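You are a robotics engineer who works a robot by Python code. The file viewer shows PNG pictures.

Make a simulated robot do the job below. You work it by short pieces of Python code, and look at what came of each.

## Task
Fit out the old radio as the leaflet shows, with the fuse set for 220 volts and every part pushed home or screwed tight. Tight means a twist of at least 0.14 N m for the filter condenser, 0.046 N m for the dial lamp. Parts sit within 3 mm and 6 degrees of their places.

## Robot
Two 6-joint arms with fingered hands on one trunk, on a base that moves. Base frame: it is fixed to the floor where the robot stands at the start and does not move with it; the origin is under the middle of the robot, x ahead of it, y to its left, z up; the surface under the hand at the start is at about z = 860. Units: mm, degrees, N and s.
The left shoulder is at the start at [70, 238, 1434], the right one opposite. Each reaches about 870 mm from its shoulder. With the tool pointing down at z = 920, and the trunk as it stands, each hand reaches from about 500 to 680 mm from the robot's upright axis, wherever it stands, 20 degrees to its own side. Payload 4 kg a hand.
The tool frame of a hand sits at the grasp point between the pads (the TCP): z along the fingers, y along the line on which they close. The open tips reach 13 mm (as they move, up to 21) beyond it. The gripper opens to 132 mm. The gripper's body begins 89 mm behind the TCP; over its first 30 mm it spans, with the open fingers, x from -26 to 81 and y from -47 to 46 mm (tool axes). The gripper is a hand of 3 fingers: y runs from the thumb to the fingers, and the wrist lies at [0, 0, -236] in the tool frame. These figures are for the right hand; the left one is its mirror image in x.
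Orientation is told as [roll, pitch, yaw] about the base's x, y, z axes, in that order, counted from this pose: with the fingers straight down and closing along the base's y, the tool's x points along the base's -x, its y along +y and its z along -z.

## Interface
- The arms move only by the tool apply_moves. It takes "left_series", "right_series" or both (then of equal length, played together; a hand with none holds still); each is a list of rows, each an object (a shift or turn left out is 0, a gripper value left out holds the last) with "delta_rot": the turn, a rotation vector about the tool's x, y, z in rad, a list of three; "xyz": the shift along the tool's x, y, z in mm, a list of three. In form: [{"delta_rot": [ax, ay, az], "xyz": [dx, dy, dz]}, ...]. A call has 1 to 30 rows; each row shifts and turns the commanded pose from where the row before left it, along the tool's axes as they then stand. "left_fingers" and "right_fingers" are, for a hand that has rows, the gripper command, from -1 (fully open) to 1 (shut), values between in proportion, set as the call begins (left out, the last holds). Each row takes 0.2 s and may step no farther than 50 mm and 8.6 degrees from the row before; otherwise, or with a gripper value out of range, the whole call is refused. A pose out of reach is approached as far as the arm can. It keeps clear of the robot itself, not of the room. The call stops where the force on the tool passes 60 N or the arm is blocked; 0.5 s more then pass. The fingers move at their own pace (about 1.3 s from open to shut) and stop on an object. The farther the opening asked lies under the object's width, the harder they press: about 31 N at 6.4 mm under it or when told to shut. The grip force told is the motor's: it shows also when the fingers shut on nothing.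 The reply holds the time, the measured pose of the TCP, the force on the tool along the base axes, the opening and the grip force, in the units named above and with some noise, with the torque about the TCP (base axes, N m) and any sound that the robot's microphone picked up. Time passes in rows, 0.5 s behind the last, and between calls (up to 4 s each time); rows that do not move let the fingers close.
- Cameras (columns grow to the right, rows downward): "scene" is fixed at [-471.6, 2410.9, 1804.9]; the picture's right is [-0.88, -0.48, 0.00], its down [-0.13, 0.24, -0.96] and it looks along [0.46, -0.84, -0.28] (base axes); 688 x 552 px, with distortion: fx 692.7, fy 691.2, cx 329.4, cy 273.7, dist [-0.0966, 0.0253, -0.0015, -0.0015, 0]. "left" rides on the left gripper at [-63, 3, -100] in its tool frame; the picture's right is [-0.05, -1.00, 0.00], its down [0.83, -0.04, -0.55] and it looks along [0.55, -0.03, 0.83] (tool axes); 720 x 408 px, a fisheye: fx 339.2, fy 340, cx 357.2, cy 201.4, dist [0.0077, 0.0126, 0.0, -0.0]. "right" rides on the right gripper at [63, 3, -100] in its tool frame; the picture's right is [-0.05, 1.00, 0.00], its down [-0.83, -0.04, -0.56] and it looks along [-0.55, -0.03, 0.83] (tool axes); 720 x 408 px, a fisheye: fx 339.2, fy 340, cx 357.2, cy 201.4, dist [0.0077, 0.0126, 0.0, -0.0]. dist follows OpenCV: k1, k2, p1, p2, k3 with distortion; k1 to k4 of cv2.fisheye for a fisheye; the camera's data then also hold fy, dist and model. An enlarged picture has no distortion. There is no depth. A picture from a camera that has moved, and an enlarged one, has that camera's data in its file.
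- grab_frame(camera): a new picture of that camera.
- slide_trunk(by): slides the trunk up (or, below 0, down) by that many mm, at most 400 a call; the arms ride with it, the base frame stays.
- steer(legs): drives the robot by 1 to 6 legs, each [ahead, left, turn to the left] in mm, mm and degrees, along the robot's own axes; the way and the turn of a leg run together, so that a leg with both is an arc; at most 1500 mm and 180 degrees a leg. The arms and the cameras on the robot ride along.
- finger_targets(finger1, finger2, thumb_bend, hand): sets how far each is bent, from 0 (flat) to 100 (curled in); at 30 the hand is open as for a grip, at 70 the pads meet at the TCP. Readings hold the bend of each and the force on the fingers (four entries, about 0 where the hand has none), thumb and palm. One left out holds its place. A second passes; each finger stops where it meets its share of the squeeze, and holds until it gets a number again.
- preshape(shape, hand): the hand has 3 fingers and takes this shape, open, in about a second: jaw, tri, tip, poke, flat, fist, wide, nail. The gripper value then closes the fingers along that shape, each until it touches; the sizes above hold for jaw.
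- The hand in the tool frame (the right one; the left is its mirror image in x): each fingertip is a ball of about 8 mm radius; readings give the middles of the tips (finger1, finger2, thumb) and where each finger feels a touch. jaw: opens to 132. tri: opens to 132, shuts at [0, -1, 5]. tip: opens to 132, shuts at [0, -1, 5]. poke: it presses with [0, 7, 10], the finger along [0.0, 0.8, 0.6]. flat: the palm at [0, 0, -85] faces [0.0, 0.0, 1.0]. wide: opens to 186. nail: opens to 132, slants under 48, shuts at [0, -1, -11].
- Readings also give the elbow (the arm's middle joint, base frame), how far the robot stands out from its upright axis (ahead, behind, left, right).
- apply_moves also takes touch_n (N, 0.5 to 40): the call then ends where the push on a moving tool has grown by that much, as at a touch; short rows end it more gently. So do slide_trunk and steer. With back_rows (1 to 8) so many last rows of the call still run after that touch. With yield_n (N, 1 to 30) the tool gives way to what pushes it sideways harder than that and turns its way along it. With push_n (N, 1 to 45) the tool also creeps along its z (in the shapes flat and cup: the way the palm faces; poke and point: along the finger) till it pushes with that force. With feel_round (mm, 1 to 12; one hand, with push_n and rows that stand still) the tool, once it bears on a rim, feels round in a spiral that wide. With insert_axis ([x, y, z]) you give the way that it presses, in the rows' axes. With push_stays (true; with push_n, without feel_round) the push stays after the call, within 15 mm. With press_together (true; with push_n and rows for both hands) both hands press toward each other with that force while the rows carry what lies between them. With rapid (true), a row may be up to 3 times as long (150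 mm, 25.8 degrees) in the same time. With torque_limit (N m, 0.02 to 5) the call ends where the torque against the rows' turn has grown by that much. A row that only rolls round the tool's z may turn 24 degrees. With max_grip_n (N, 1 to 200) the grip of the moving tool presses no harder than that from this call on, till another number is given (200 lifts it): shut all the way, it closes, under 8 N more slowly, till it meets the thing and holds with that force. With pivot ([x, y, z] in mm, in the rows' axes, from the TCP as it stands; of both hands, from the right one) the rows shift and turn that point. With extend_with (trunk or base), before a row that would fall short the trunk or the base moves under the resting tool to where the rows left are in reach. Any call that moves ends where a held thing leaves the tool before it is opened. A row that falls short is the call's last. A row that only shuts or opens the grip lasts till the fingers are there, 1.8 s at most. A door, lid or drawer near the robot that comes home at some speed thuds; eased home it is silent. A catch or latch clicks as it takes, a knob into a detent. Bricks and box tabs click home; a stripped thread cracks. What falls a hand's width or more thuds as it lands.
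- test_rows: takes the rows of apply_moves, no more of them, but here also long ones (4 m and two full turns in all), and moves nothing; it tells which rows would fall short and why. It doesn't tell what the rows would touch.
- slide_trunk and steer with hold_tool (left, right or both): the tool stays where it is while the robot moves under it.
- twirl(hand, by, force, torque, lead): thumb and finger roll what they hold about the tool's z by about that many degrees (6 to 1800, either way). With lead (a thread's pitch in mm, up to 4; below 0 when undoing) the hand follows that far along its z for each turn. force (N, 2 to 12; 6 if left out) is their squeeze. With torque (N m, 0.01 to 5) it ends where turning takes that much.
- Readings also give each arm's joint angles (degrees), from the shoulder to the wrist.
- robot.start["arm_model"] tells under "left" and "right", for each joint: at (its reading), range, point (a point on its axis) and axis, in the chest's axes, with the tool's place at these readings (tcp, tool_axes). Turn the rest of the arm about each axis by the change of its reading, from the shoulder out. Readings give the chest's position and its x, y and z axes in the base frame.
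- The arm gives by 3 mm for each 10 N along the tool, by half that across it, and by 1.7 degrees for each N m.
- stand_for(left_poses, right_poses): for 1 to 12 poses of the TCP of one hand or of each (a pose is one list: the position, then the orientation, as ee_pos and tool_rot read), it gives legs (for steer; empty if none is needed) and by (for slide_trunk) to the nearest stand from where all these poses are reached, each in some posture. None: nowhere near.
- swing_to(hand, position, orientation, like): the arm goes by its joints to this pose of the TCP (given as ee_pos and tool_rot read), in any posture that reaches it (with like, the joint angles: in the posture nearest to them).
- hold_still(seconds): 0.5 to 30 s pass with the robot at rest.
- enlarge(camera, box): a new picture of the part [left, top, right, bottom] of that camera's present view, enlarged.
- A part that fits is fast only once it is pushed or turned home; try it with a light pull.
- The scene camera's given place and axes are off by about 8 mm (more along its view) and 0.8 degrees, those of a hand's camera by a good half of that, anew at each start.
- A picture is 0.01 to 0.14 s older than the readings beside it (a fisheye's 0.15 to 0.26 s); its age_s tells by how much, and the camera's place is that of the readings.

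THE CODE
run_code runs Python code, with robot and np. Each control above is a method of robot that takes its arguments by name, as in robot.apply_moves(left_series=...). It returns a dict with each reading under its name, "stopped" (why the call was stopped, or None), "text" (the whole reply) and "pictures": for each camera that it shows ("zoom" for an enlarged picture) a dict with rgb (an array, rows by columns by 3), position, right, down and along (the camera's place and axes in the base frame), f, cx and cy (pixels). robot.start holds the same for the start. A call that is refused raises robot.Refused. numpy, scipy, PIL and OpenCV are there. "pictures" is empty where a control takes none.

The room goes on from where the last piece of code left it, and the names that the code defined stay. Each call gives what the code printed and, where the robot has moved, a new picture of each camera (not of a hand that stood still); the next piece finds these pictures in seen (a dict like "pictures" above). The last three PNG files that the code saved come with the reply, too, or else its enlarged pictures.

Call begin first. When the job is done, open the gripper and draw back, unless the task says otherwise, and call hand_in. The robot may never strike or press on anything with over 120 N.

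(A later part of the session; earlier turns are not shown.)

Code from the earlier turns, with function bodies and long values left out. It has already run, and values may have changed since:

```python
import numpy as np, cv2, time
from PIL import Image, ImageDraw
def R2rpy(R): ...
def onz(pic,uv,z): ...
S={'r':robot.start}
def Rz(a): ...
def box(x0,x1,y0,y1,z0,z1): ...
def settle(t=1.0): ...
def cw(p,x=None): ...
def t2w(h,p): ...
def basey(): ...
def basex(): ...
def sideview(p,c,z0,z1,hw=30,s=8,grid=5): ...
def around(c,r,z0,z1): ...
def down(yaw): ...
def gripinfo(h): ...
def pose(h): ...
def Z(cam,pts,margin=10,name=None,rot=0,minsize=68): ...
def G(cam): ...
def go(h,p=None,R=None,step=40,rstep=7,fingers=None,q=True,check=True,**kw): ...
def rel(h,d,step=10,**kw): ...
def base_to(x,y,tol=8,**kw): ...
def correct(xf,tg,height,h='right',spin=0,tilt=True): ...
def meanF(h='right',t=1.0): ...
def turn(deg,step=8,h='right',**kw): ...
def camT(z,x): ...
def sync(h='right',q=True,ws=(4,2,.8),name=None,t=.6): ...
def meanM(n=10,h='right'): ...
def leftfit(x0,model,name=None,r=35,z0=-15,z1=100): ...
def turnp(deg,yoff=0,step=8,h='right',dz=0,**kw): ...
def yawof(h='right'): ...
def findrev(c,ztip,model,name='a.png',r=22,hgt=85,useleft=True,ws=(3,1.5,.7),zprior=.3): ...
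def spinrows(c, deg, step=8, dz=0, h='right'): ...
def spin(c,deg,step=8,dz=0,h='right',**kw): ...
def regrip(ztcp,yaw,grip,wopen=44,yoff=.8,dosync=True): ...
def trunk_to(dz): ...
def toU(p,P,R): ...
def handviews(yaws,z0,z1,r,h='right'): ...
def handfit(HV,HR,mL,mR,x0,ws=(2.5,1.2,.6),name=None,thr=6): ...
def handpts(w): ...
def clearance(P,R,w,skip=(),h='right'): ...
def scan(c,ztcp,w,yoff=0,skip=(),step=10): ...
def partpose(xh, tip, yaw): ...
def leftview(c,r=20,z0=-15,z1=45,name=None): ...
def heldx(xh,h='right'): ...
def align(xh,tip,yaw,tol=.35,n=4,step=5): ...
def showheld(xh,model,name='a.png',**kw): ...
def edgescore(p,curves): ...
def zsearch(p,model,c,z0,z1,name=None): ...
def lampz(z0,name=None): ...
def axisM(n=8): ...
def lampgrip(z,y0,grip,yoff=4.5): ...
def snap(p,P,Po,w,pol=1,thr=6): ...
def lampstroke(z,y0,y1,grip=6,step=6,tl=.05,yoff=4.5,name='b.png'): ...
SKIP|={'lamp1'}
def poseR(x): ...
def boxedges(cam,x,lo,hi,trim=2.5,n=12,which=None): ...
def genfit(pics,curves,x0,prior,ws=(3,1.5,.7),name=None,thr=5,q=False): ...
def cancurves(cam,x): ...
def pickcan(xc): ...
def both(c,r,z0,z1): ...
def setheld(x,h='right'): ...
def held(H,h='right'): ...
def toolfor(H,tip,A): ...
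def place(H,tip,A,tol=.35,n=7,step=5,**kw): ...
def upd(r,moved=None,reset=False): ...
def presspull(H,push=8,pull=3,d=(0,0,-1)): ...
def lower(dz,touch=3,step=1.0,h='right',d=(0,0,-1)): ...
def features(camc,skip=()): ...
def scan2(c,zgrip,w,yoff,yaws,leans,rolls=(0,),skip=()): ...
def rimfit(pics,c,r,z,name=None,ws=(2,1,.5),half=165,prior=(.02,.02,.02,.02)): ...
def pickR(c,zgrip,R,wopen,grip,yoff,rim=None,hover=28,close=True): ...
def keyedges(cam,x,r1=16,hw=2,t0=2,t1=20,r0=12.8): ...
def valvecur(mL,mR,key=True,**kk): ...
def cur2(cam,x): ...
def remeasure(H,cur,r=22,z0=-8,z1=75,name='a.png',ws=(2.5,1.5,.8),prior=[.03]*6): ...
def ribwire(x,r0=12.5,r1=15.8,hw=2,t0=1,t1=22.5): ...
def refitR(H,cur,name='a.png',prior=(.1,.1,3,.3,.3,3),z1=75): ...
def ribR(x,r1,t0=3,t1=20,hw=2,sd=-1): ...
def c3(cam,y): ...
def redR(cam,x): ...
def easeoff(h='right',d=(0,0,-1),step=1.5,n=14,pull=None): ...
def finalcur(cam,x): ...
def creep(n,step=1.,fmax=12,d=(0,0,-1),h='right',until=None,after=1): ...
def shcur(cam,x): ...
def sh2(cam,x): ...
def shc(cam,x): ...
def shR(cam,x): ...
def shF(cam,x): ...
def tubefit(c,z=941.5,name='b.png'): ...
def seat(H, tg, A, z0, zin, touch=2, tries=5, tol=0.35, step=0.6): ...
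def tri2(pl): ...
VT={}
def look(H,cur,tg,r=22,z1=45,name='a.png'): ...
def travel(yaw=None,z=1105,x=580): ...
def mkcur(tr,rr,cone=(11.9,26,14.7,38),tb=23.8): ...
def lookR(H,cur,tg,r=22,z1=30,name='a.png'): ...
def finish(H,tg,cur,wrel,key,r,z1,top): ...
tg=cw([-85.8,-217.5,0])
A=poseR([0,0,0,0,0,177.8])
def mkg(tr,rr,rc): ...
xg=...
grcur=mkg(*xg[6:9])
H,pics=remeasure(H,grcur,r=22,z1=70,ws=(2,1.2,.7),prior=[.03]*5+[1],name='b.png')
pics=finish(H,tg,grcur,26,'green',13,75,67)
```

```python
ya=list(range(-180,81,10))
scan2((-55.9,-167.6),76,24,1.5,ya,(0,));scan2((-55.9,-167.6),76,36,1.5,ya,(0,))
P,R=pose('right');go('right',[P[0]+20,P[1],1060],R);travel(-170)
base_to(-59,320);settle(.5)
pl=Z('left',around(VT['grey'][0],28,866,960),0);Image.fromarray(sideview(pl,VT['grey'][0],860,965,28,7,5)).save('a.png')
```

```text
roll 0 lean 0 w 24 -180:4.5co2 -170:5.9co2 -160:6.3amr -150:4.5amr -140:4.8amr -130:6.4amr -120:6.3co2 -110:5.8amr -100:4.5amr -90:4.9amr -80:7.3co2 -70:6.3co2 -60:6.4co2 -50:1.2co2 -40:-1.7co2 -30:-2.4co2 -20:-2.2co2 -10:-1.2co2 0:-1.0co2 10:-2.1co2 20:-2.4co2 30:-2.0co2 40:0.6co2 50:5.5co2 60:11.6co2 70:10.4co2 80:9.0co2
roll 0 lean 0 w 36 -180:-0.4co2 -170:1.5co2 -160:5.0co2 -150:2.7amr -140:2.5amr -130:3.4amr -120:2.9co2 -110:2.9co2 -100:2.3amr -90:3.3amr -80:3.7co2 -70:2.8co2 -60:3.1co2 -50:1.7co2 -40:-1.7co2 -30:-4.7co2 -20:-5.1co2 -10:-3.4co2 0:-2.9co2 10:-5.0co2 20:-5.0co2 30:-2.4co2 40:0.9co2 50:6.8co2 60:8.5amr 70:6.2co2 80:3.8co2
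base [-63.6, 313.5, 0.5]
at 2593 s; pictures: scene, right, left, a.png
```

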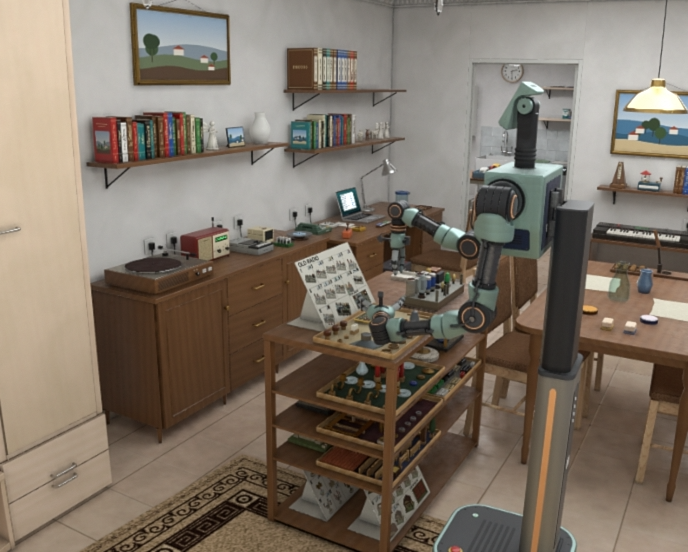

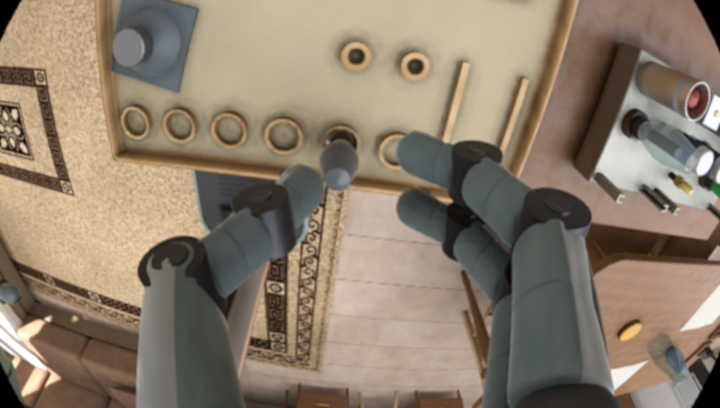

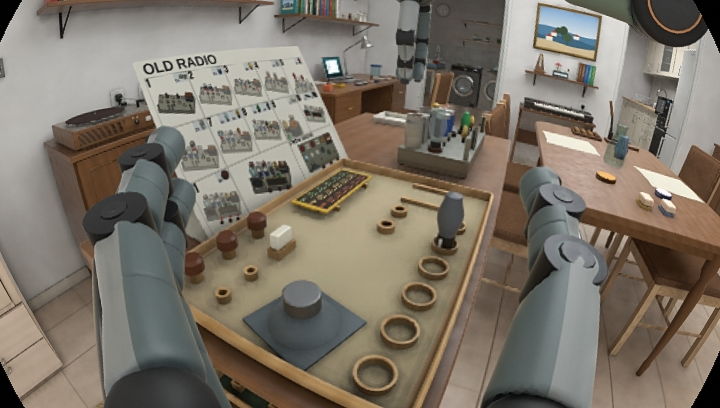

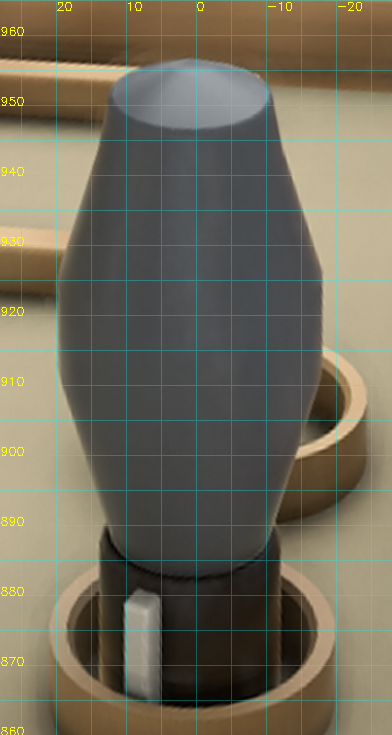

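```python
c=VT['grey'][0][:2]
go('right',[c[0]+40,c[1],1040],down(-110));go('right',[c[0]+20,c[1],1030],down(-50))
pickR(c,941,down(-50),38,13,1.5,rim=(11.7,950.3))
r=rel('right',[0,0,12],2);settle(2);gripinfo('right');print(meanF())
r=rel('right',[0,0,85],10);gripinfo('right')
P,R=pose('right')
go('right',[basex()+555,basey()-310,P[2]+5],down(-50));travel(-8);settle(.7);gripinfo('right')
P,R=pose('right')
pl=Z('left',t2w('right',box(-24,24,-24,24,-15,90)),0);pr=Z('right',t2w('right',box(-22,22,-22,22,-12,82)),0)
def mky(tr,rr,rc): return valvecur([('sil',12.7,3,21),('near',12.3,0,60),('cone',12.5,27,rc,42),('near',11.8,23.8,50)],[('near',12.3,0,40),('far',rr,tr,70),('near',rr,tr,40)],t0=3,t1=20)
xg=genfit([pr,pl],lambda cam,x:mky(x[6],x[7],x[8])(cam,x[:6]),np.r_[P+R@[0,1.5,80],0,0,110,86,11.7,17],[.05]*5+[.01,.3,.5,.3],ws=(4,3,2,1.2,.7),name='a.png',thr=3)
H=setheld(xg[:6]);keyrel=xg[5]-yawof();print(H[0],keyrel)
```

```text
fit [435.493  13.131 950.317  11.719] inl 11/11
shift [ 0.565 -0.019]
fit [434.507  13.823 950.305  11.705] inl 9/12
shift [-0.986  0.692]
w 21.5 g 13.1 ff [5.7, 5.8, 0.0, 0.0, 11.7, 0.1] tips [[11.6, 18.5, 5.4], [-12.4, 18.7, 5.2], [-0.4, -19.3, 4.2]]
[0.01 0.17 0.06]
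w 21.5 g 12.8 ff [5.5, 5.9, 0.0, 0.1, 11.7, 0.0] tips [[11.6, 18.5, 5.4], [-12.4, 18.7, 5.2], [-0.4, -19.3, 4.2]]
[-0.05  0.04 -0.34]
w 21.5 g 13.2 ff [5.6, 6.0, 0.1, 0.1, 11.6, 0.1] tips [[11.6, 18.5, 5.4], [-12.4, 18.7, 5.2], [-0.4, -19.3, 4.2]]
w 21.5 g 13.1 ff [5.6, 6.0, 0.0, 0.0, 11.5, 0.0] tips [[11.6, 18.5, 5.4], [-12.4, 18.7, 5.2], [-0.4, -19.3, 4.2]]
fit [ 516.675    5.771 1026.444    0.208    0.188  108.987   84.373   11.393   17.251] inl 132/152
[-0.068  1.753 78.73 ] 117.21849931136964
at 2621 s; pictures: scene, right, b.png, a.png
```

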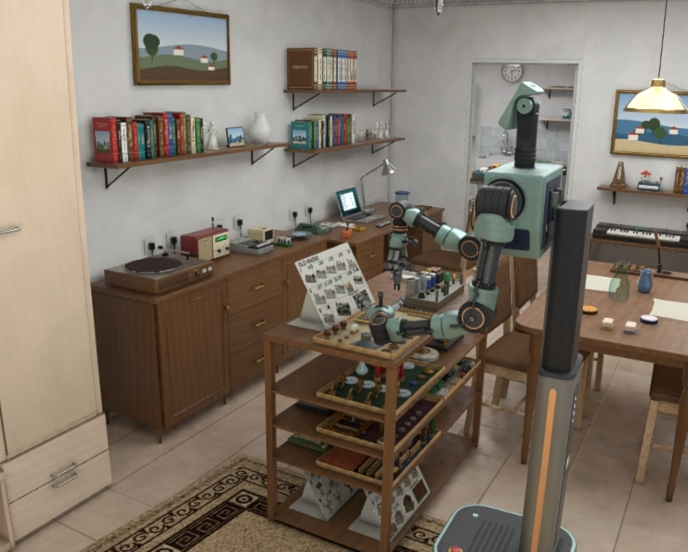

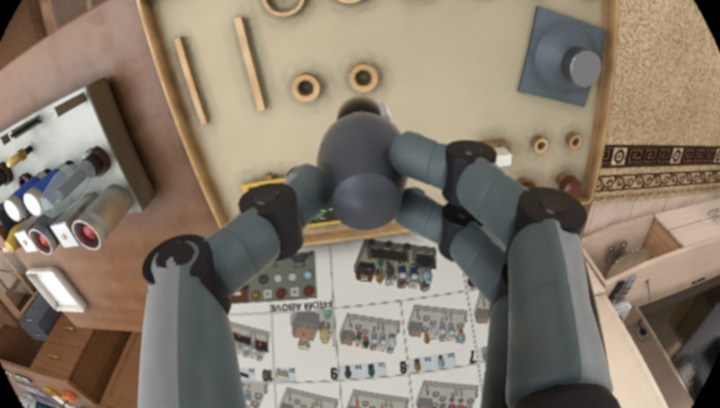

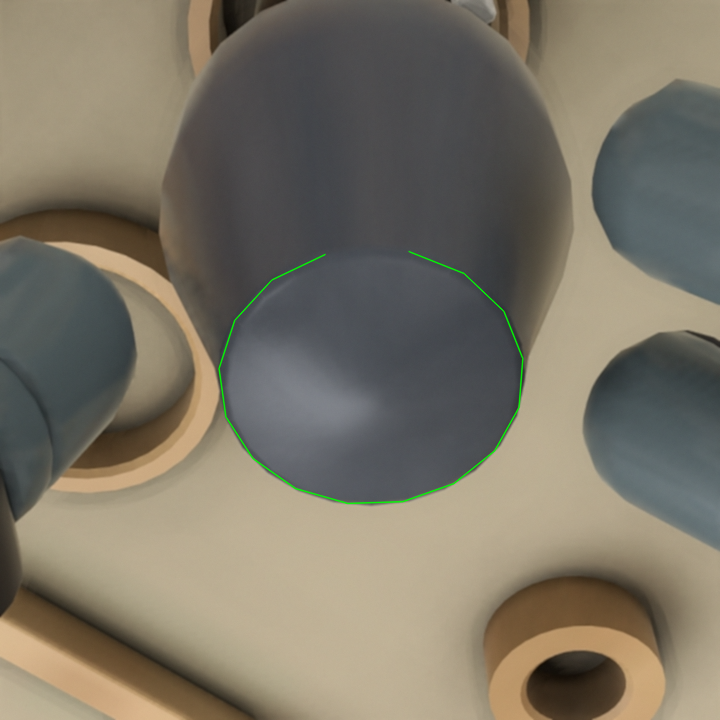

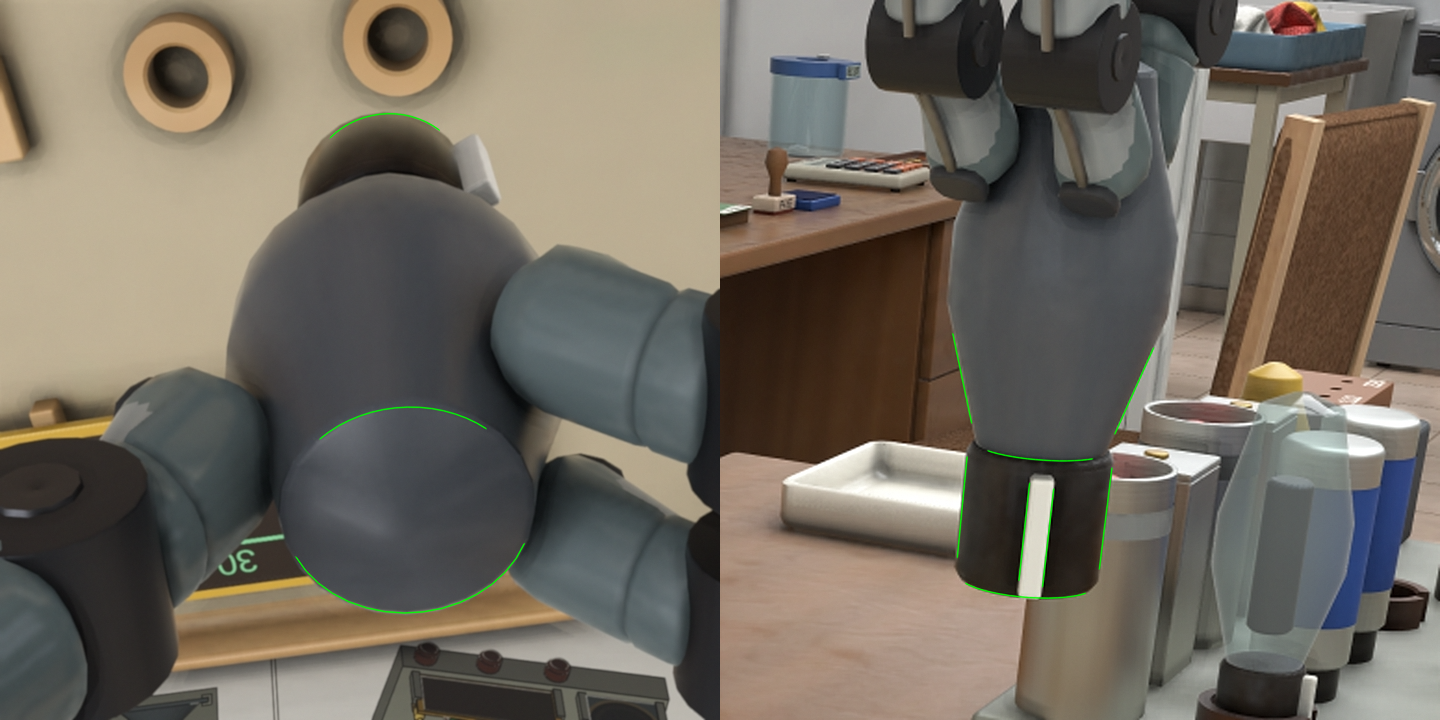

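```python
travel(60.6,1118,600);base_to(-25,-185);sync()
tg=cw([-55.9,-167.6,0]);A=poseR([0,0,0,0,0,177.8])
P1,R1=toolfor(H,tg+[0,0,96],A);go('right',P1,R1)
xx=held(H);pics=both(xx[:3],24,-8,92);xx=held(H)
xg=genfit(pics,lambda cam,x:mky(x[6],x[7],x[8])(cam,x[:6]),np.r_[xx-[0,0,1.5,0,0,0],86,11.6,17.2],[.03]*5+[1,.3,.5,.3],ws=(4,2.5,1.2,.7),name='a.png',thr=3);print(xg[:6]-xx)
H=setheld(xg[:6]);gycur=mky(*xg[6:9]);gripinfo('right')
P1,R1=toolfor(H,tg,A);print(R2rpy(R1),[clearance(P1,R1,w) for w in (22,30,36)])
```

```text
base [-28.9, -191.6, 0.2]
fit [ 521.962 -479.622  997.752   -0.699    0.275  177.701   85.575   11.407   17.123] inl 121/151
[ 1.162 -0.503 -1.524 -0.628  0.4    0.039]
w 21.2 g 13.1 ff [6.0, 5.6, 0.0, 0.1, 11.3, 0.0] tips [[11.6, 18.5, 5.4], [-12.4, 18.7, 5.2], [-0.4, -19.3, 4.2]]
[ 1.035 -0.41  60.535] [(12.5, 'cond2'), (10.3, 'amber'), (7.7, 'amber')]
at 2631 s; pictures: scene, right, left, a.png
```

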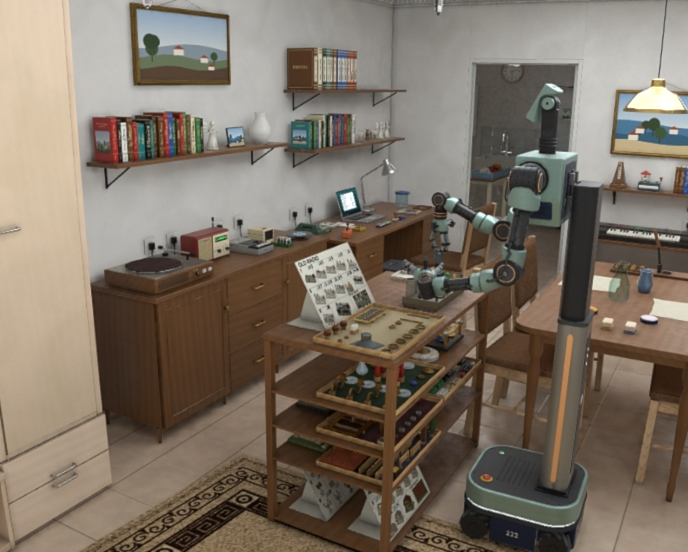

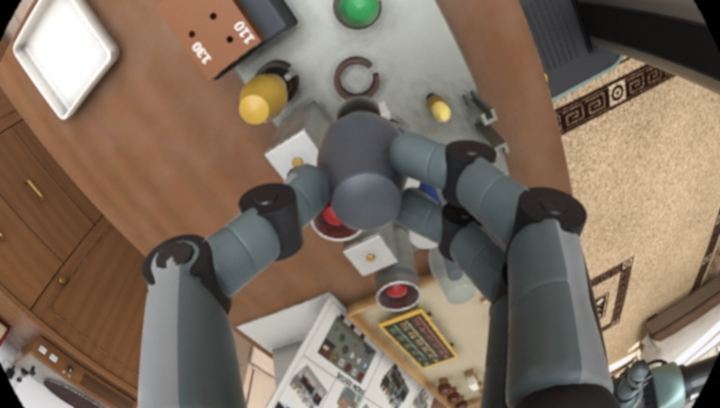

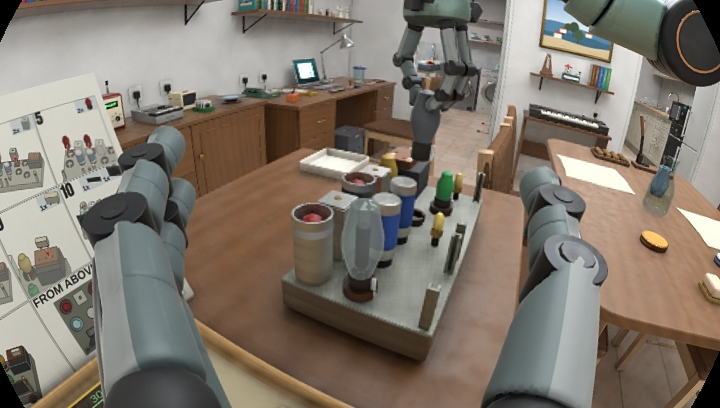

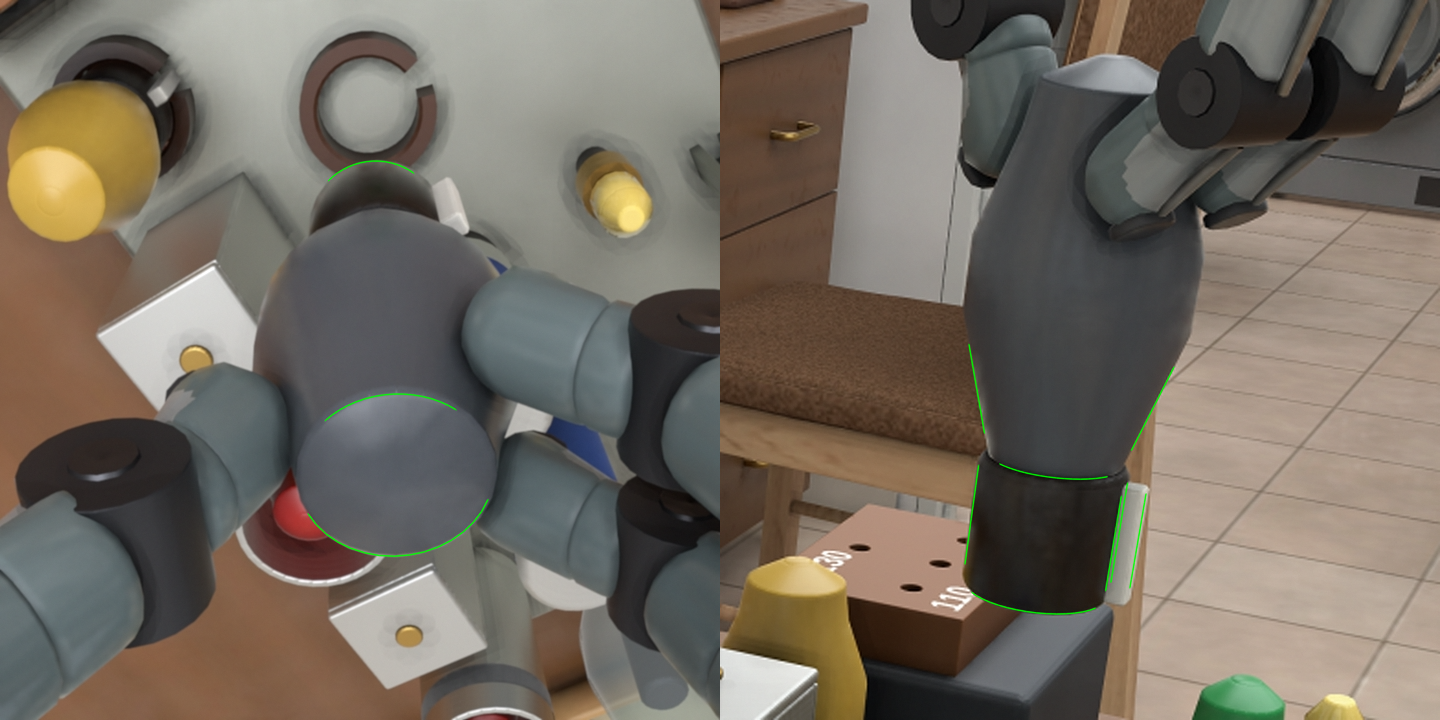

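```python
SKIP.discard('amber');SKIP.discard('green')
place(H,tg+[0,0,60],A,tol=1,n=1,step=5,touch_n=3)
place(H,tg+[0,0,28],A,tol=1,n=1,step=4,touch_n=3)
sync(name='c.png',q=False)
place(H,tg+[0,0,13],A,tol=.3,n=4,step=3,touch_n=2)
lookR(H,gycur,tg,name='b.png')
r=lower(6,2.5,.6);sync();print(held(H)[:3]-tg,meanF());gripinfo('right')
pics=look(H,gycur,tg,z1=30)
```

```text
placed [1.585 0.538 0.492] [  0.077  -0.09  177.649] 0
placed [-0.688 -0.709  0.209] [  0.121  -0.217 178.083] 0
chassis offset [-0.011 -0.153 -0.094 -0.067 -0.082 -0.018] inliers 185/226 {'grey': 40, 'p3': 17, 'cond1*': 31, 'amber': 16, 'green': 17, 'h110': 16, 'hC': 16, 'h220': 16, 'h130': 16}
placed [ 0.095 -0.186  0.017] [  0.012   0.006 178.097] 2
moved [-0.2  0.8 -2.5] F [-0.4, 0.0, -1.3] stop stopped in row 9 (right hand): the force on the tool changed
[ 0.174  0.126 10.68 ] [ 0.17  0.15 -0.4 ]
w 21.1 g 13.0 ff [6.2, 5.4, 0.0, 0.0, 11.1, 0.0] tips [[12.1, 17.9, 5.1], [-12.4, 18.7, 5.2], [-0.4, -19.3, 4.2]]
at 2645 s; pictures: scene, right, c.png, b.png, a.png
```

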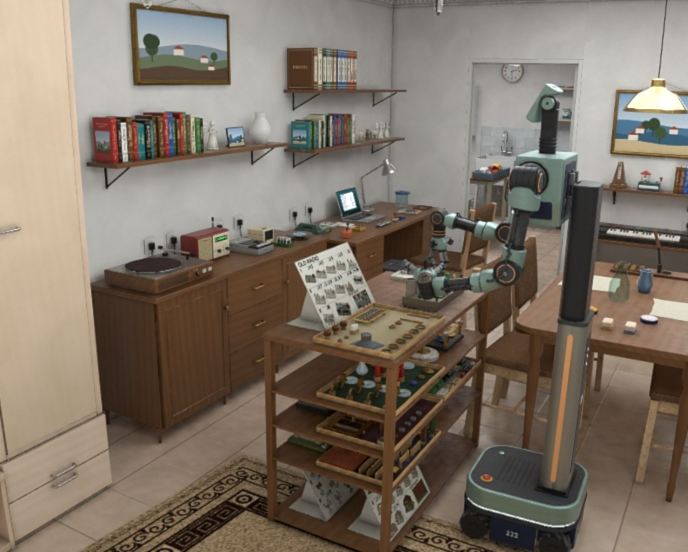

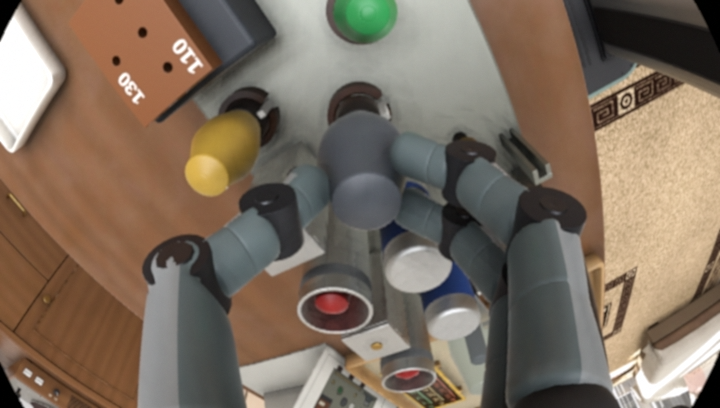

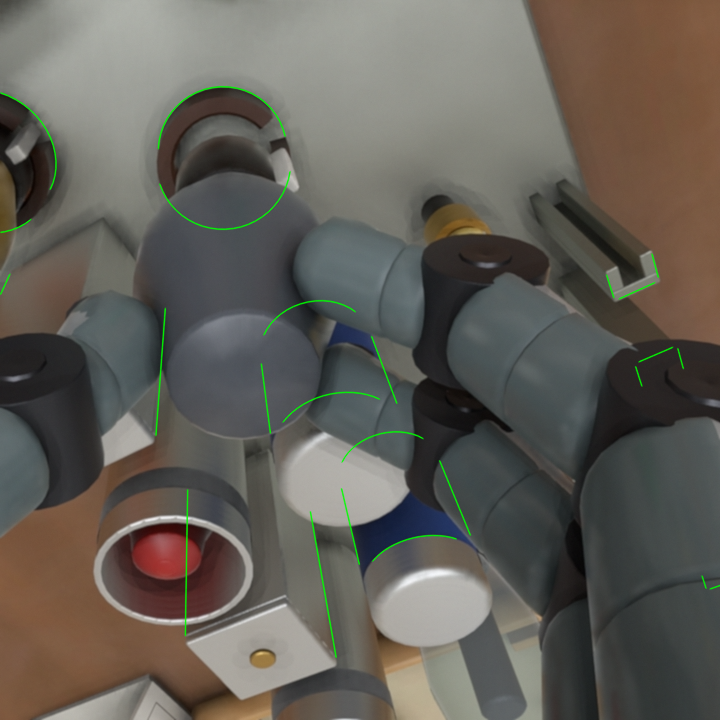

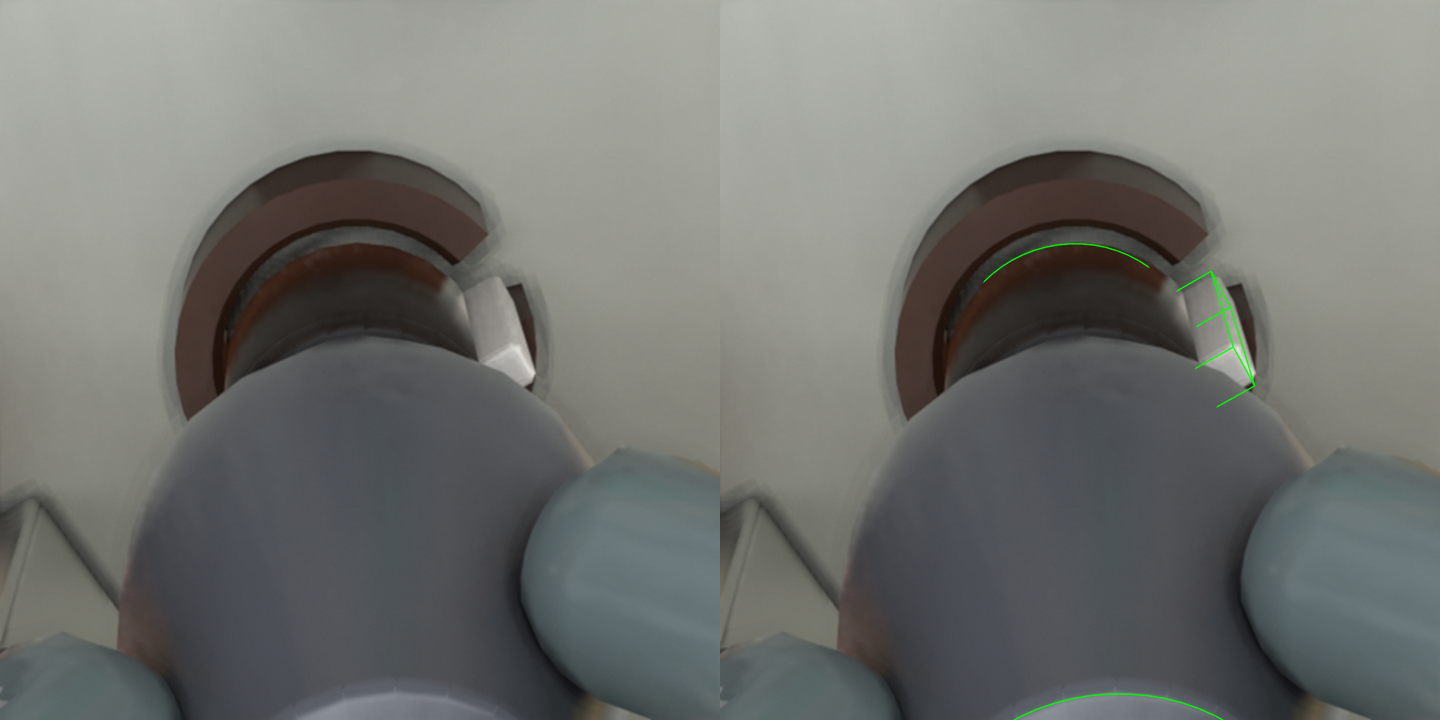

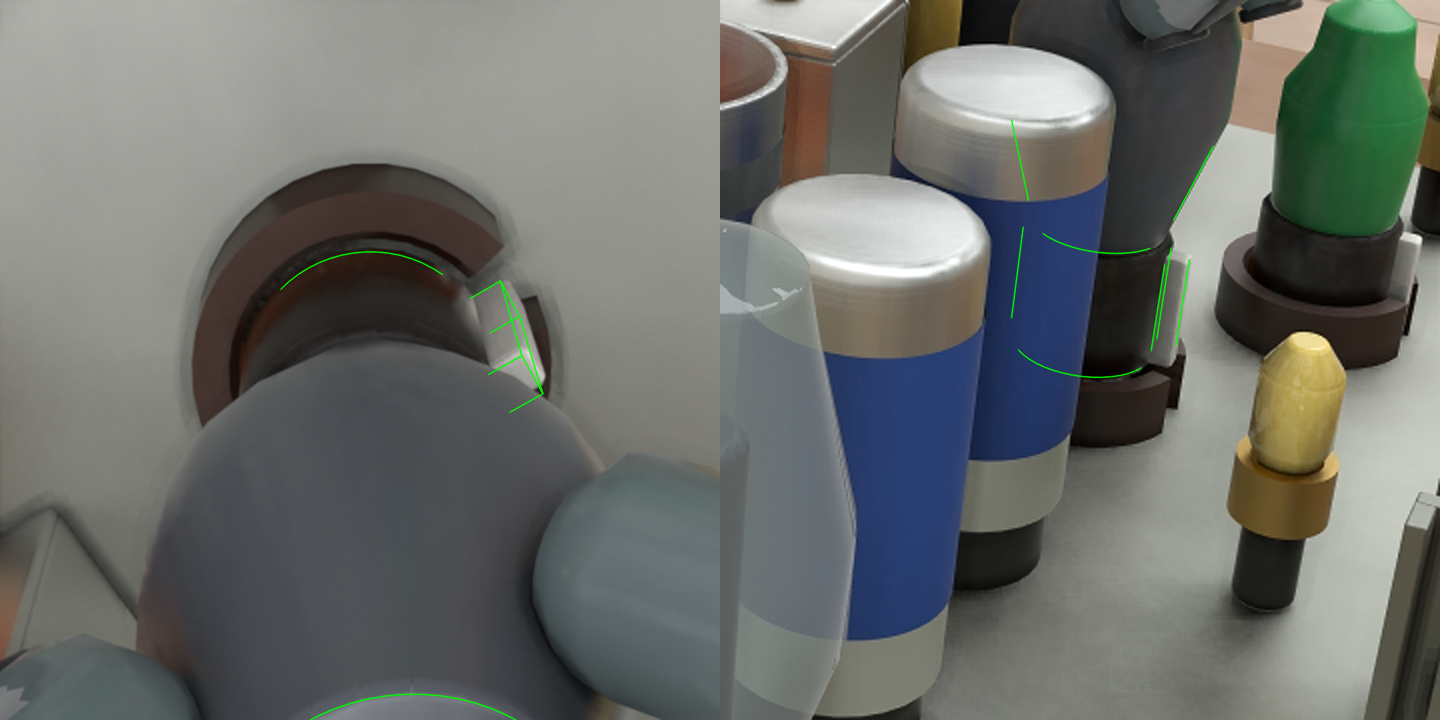

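```python
pics=finish(H,tg,gycur,32,'grey',19,95,91)
SKIP.discard('grey')
```

```text
0 [ 0.2 -0.2  1.3] z 994.4 w 21.1
1 [-0.1 -0.1  2.6] z 994.8 w 21.2
2 [ 0.3 -0.4  3.4] z 992.9 w 21.2
3 [-0.1 -0.4  5.1] z 992.8 w 21.3
4 [-0.1 -0.6  4.1] z 991.3 w 21.3
5 [-0.1  0.   5.8] z 990.9 w 21.3
6 [ 0.1 -0.4  5.7] z 990.0 w 21.4
7 [ 0.1 -0.1  6.9] z 991.3 w 21.3
[-0.176  0.911  5.963]
0 [-0.8  0.   9.1] z 990.8 w 21.6
1 [-0.7 -0.4 10.7] z 990.3 w 21.8
2 [-0.6  0.2 12.1] z 989.3 w 22.0
3 [-1.1  0.  13.9] z 988.0 w 22.5
4 [-1.4  0.  15. ] z 987.7 w 22.8
   ** t=2662.6 heard: snap
5 [ 0.4 -0.6 10.8] z 985.0 w 22.8
6 [-0.6  0.  12.3] z 984.6 w 22.8
True [ 1.249  1.353 -0.253]
w 22.8 g 13.0 ff [9.7, 8.3, 0.0, 0.0, 15.6, 0.1] tips [[11.8, 19.1, 5.9], [-12.4, 18.7, 5.2], [-0.4, -19.3, 4.2]]
eased 8 [-0.2 -0.  -3. ]
w 22.6 g 12.6 ff [6.1, 5.6, 0.0, 0.0, 10.6, 0.0] tips [[11.5, 18.2, 5.6], [-12.4, 18.7, 5.2], [-0.4, -19.3, 4.2]]
[0.505 0.868 0.898]
None
at 2680 s; pictures: scene, right, a.png
```

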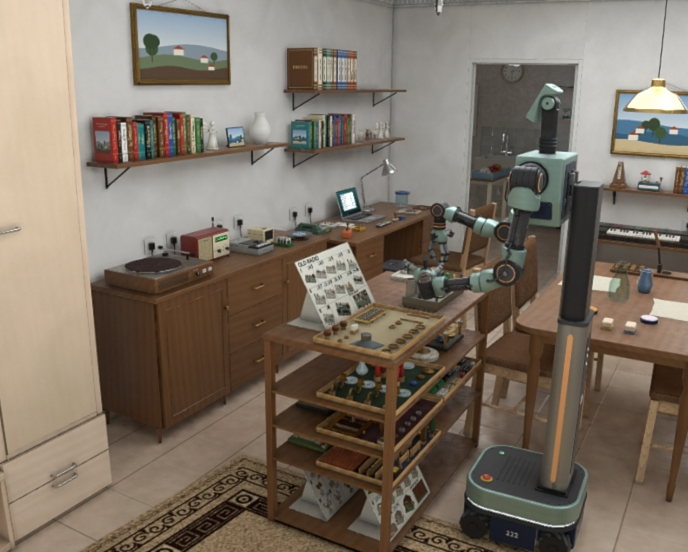

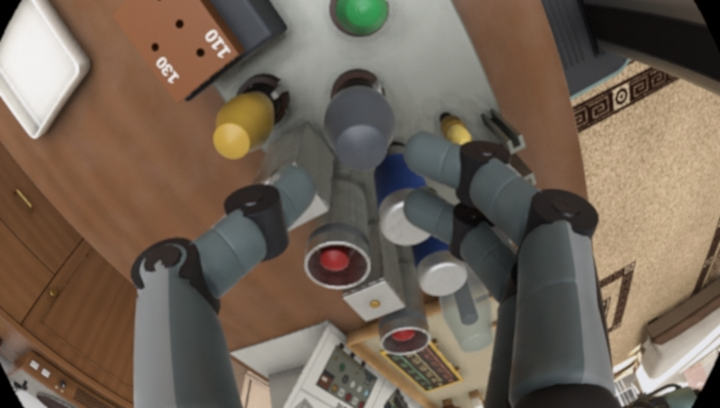

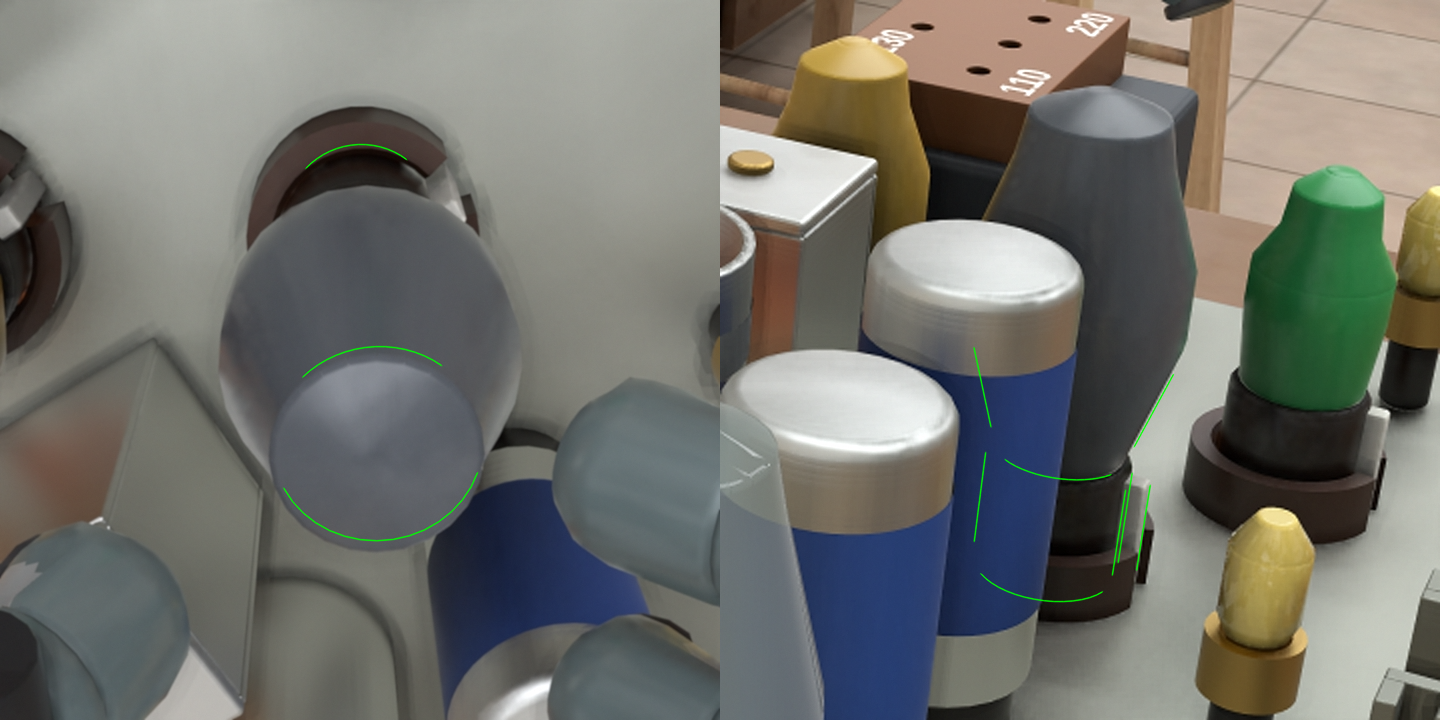

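```python
P,R=pose('right');go('right',[P[0]+20,P[1],1075],R);travel(-15);travel(-90)
print({k:v for k,v in S['r'].items() if 'stand' in k or 'out' in k})
base_to(0,480)
trunk_to(-30)
go('right',[632,135,1000],down(-90));settle(.7)
pr=Z('right',around([635,135],30,866,900),0,'a.png');pl=Z('left',around([635,135],30,860,905),0,'b.png')
```

```text
{"right joints allow a turn about the tool's z of": [170.0, -170.0], 'stands out': [639.0, 270.0, 289.0, 352.0]}
base [3.0, 472.1, -0.2]
at 2697 s; pictures: scene, right, left, a.png, b.png
```

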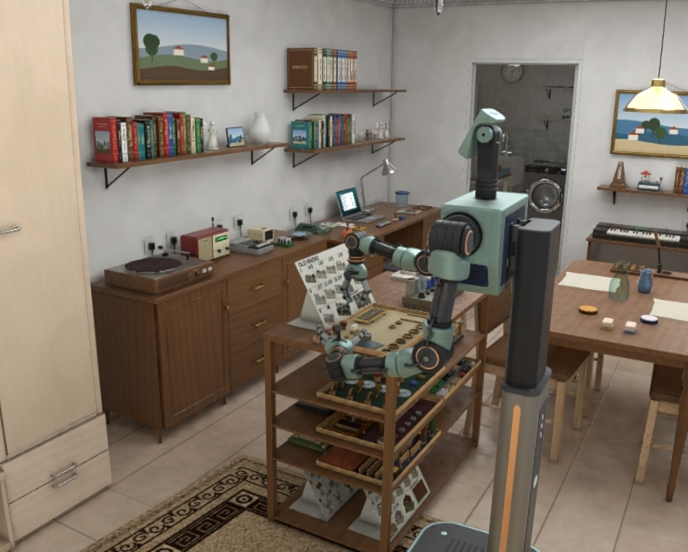

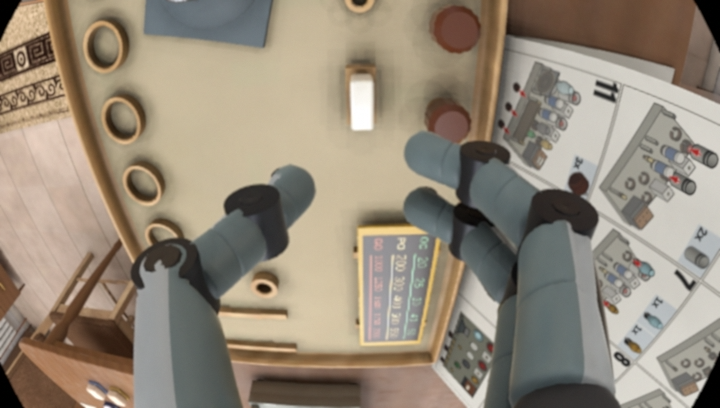

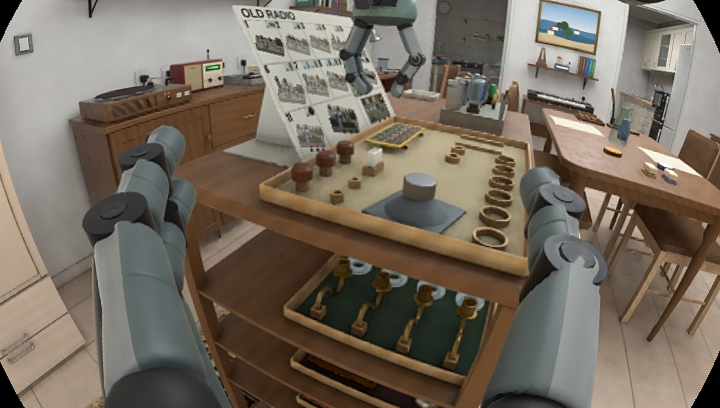

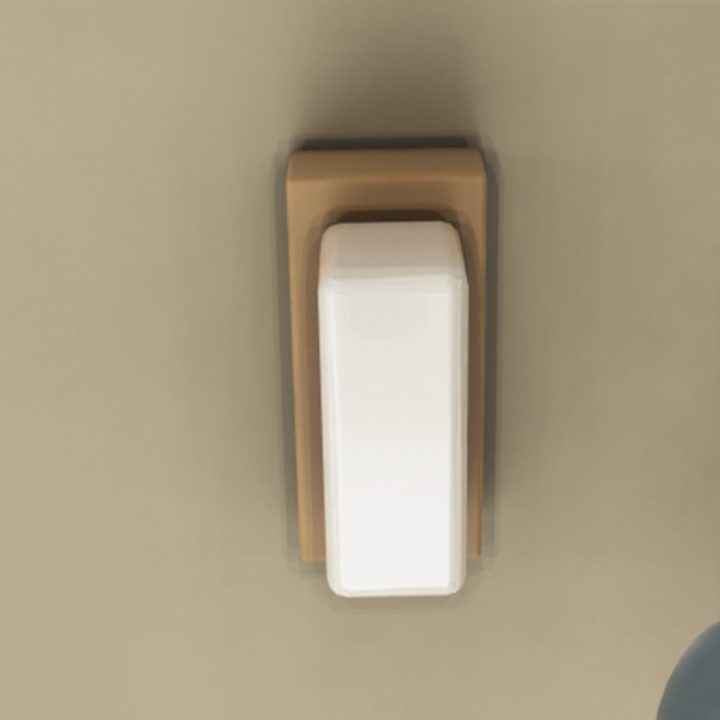

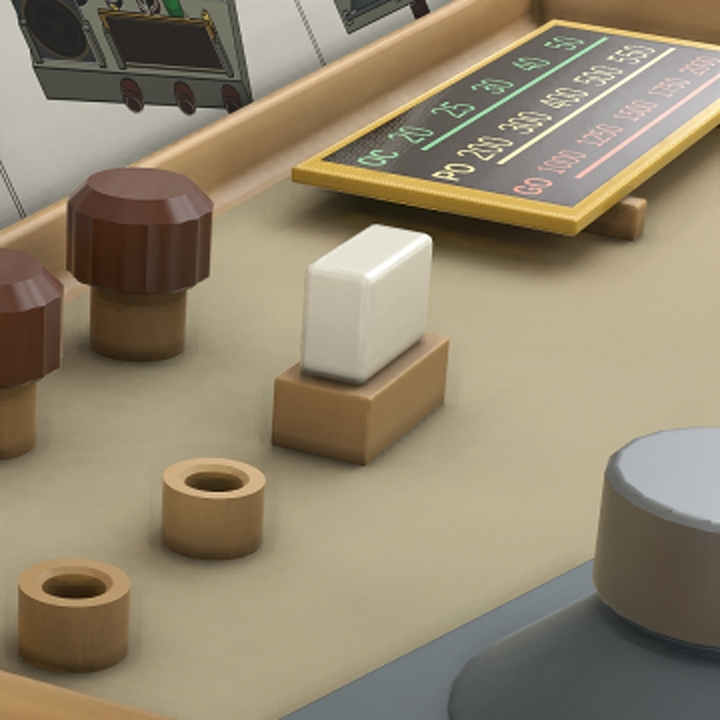

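```python
def hull_edges(cam,c,A,h,trim=1.5,n=10,skip=()):
    # silhouette edges of a box with centre c, axes A (columns), half sizes h
    out=[];v=(cam-c)@A
    for i in range(3):
        j,k=[a for a in range(3) if a!=i]
        for sj in (-1,1):
            for sk in (-1,1):
                vj=sj*v[j]>h[j];vk=sk*v[k]>h[k]
                if vj!=vk and (i,sj,sk) not in skip:
                    q=np.zeros((n,3));q[:,i]=np.linspace(-h[i]+trim,h[i]-trim,n);q[:,j]=sj*h[j];q[:,k]=sk*h[k]
                    o=np.zeros(3);o[j]=sj;o[k]=sk
                    P=c+q@A.T;out.append((P,P+A@o*.5))
    return out
print(onz(pr,[393,435],896),onz(pr,[320,290],896),onz(pr,[468,290],896),onz(pr,[328,596],896),onz(pr,[464,594],896))
print(tri2([(pr,(393/2,435/2)),(pl,(371/2,252/2))]))
def fcur(cam,x): return hull_edges(cam,np.r_[x[:2],x[2]-x[6]/2],Rz(x[3]),[x[4],x[5],x[6]/2],trim=2.5)
c0=tri2([(pr,(393/2,435/2)),(pl,(371/2,252/2))])
xf=genfit([pr,pl],fcur,[c0[0],c0[1],c0[2],0,6,14.5,20],[.02]*7,ws=(2.5,1.5,.8),name='a.png',thr=3)
```

```text
[634.664 133.881 896.   ] [628.448 148.014 896.   ] [642.376 147.222 896.   ] [627.24 117.7  896.  ] [641.137 117.117 896.   ]
[635.242 136.051 902.074]
fit [635.626 135.306 902.053   1.426   6.614  15.578  19.917] inl 77/112
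at 2697 s; pictures: a.png
```

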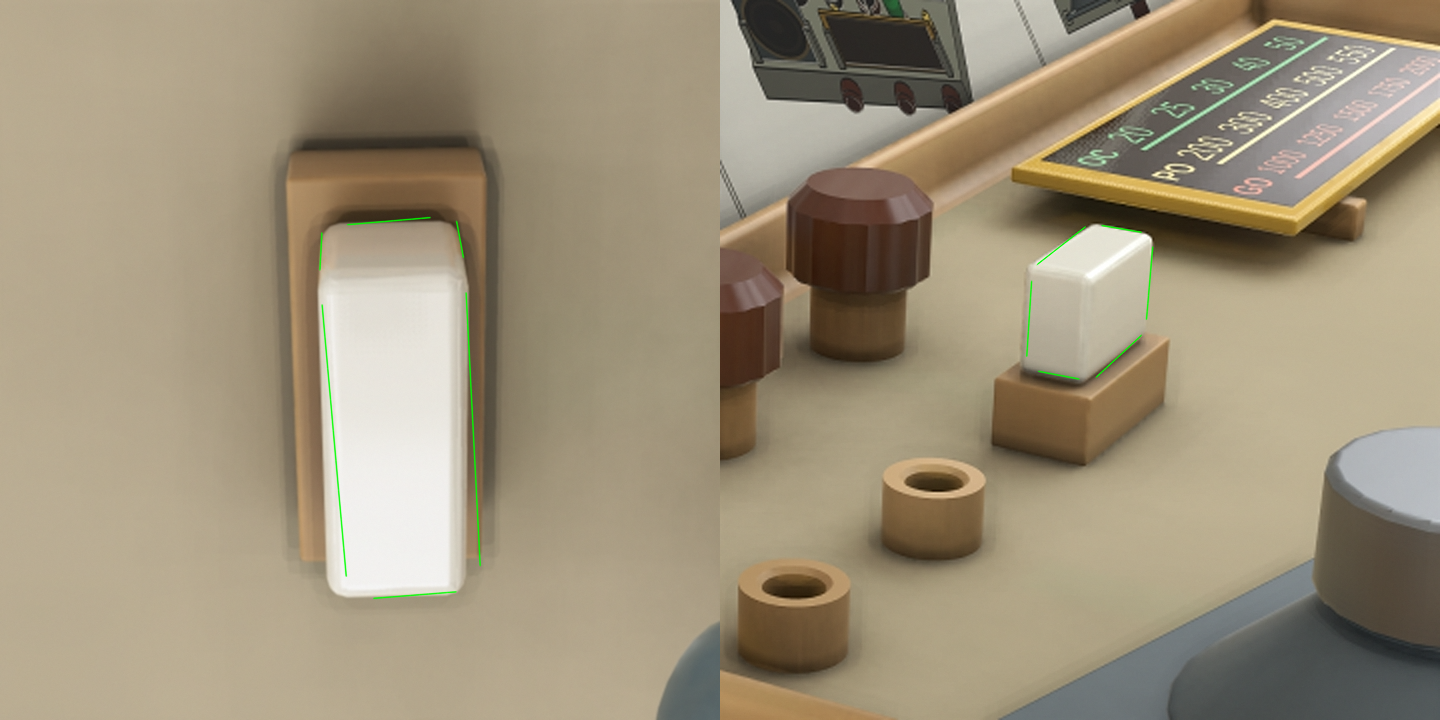

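```python
xf=genfit([pr,pl],fcur,[635.1,135.2,902,-2.3,6.8,15.6,20],[.02]*7,ws=(1,.7),name='a.png',thr=3)
go('right',[650,160,1000],down(-90));settle(.7)
pk=Z('right',box(665,720,95,265,866,905),0,'b.png');pkl=Z('left',box(665,720,95,265,862,905),0,'c.png')
```

```text
fit [634.834 135.283 902.069  -2.437   6.866  15.532  19.94 ] inl 83/109
at 2699 s; pictures: scene, right, a.png, b.png, c.png
```

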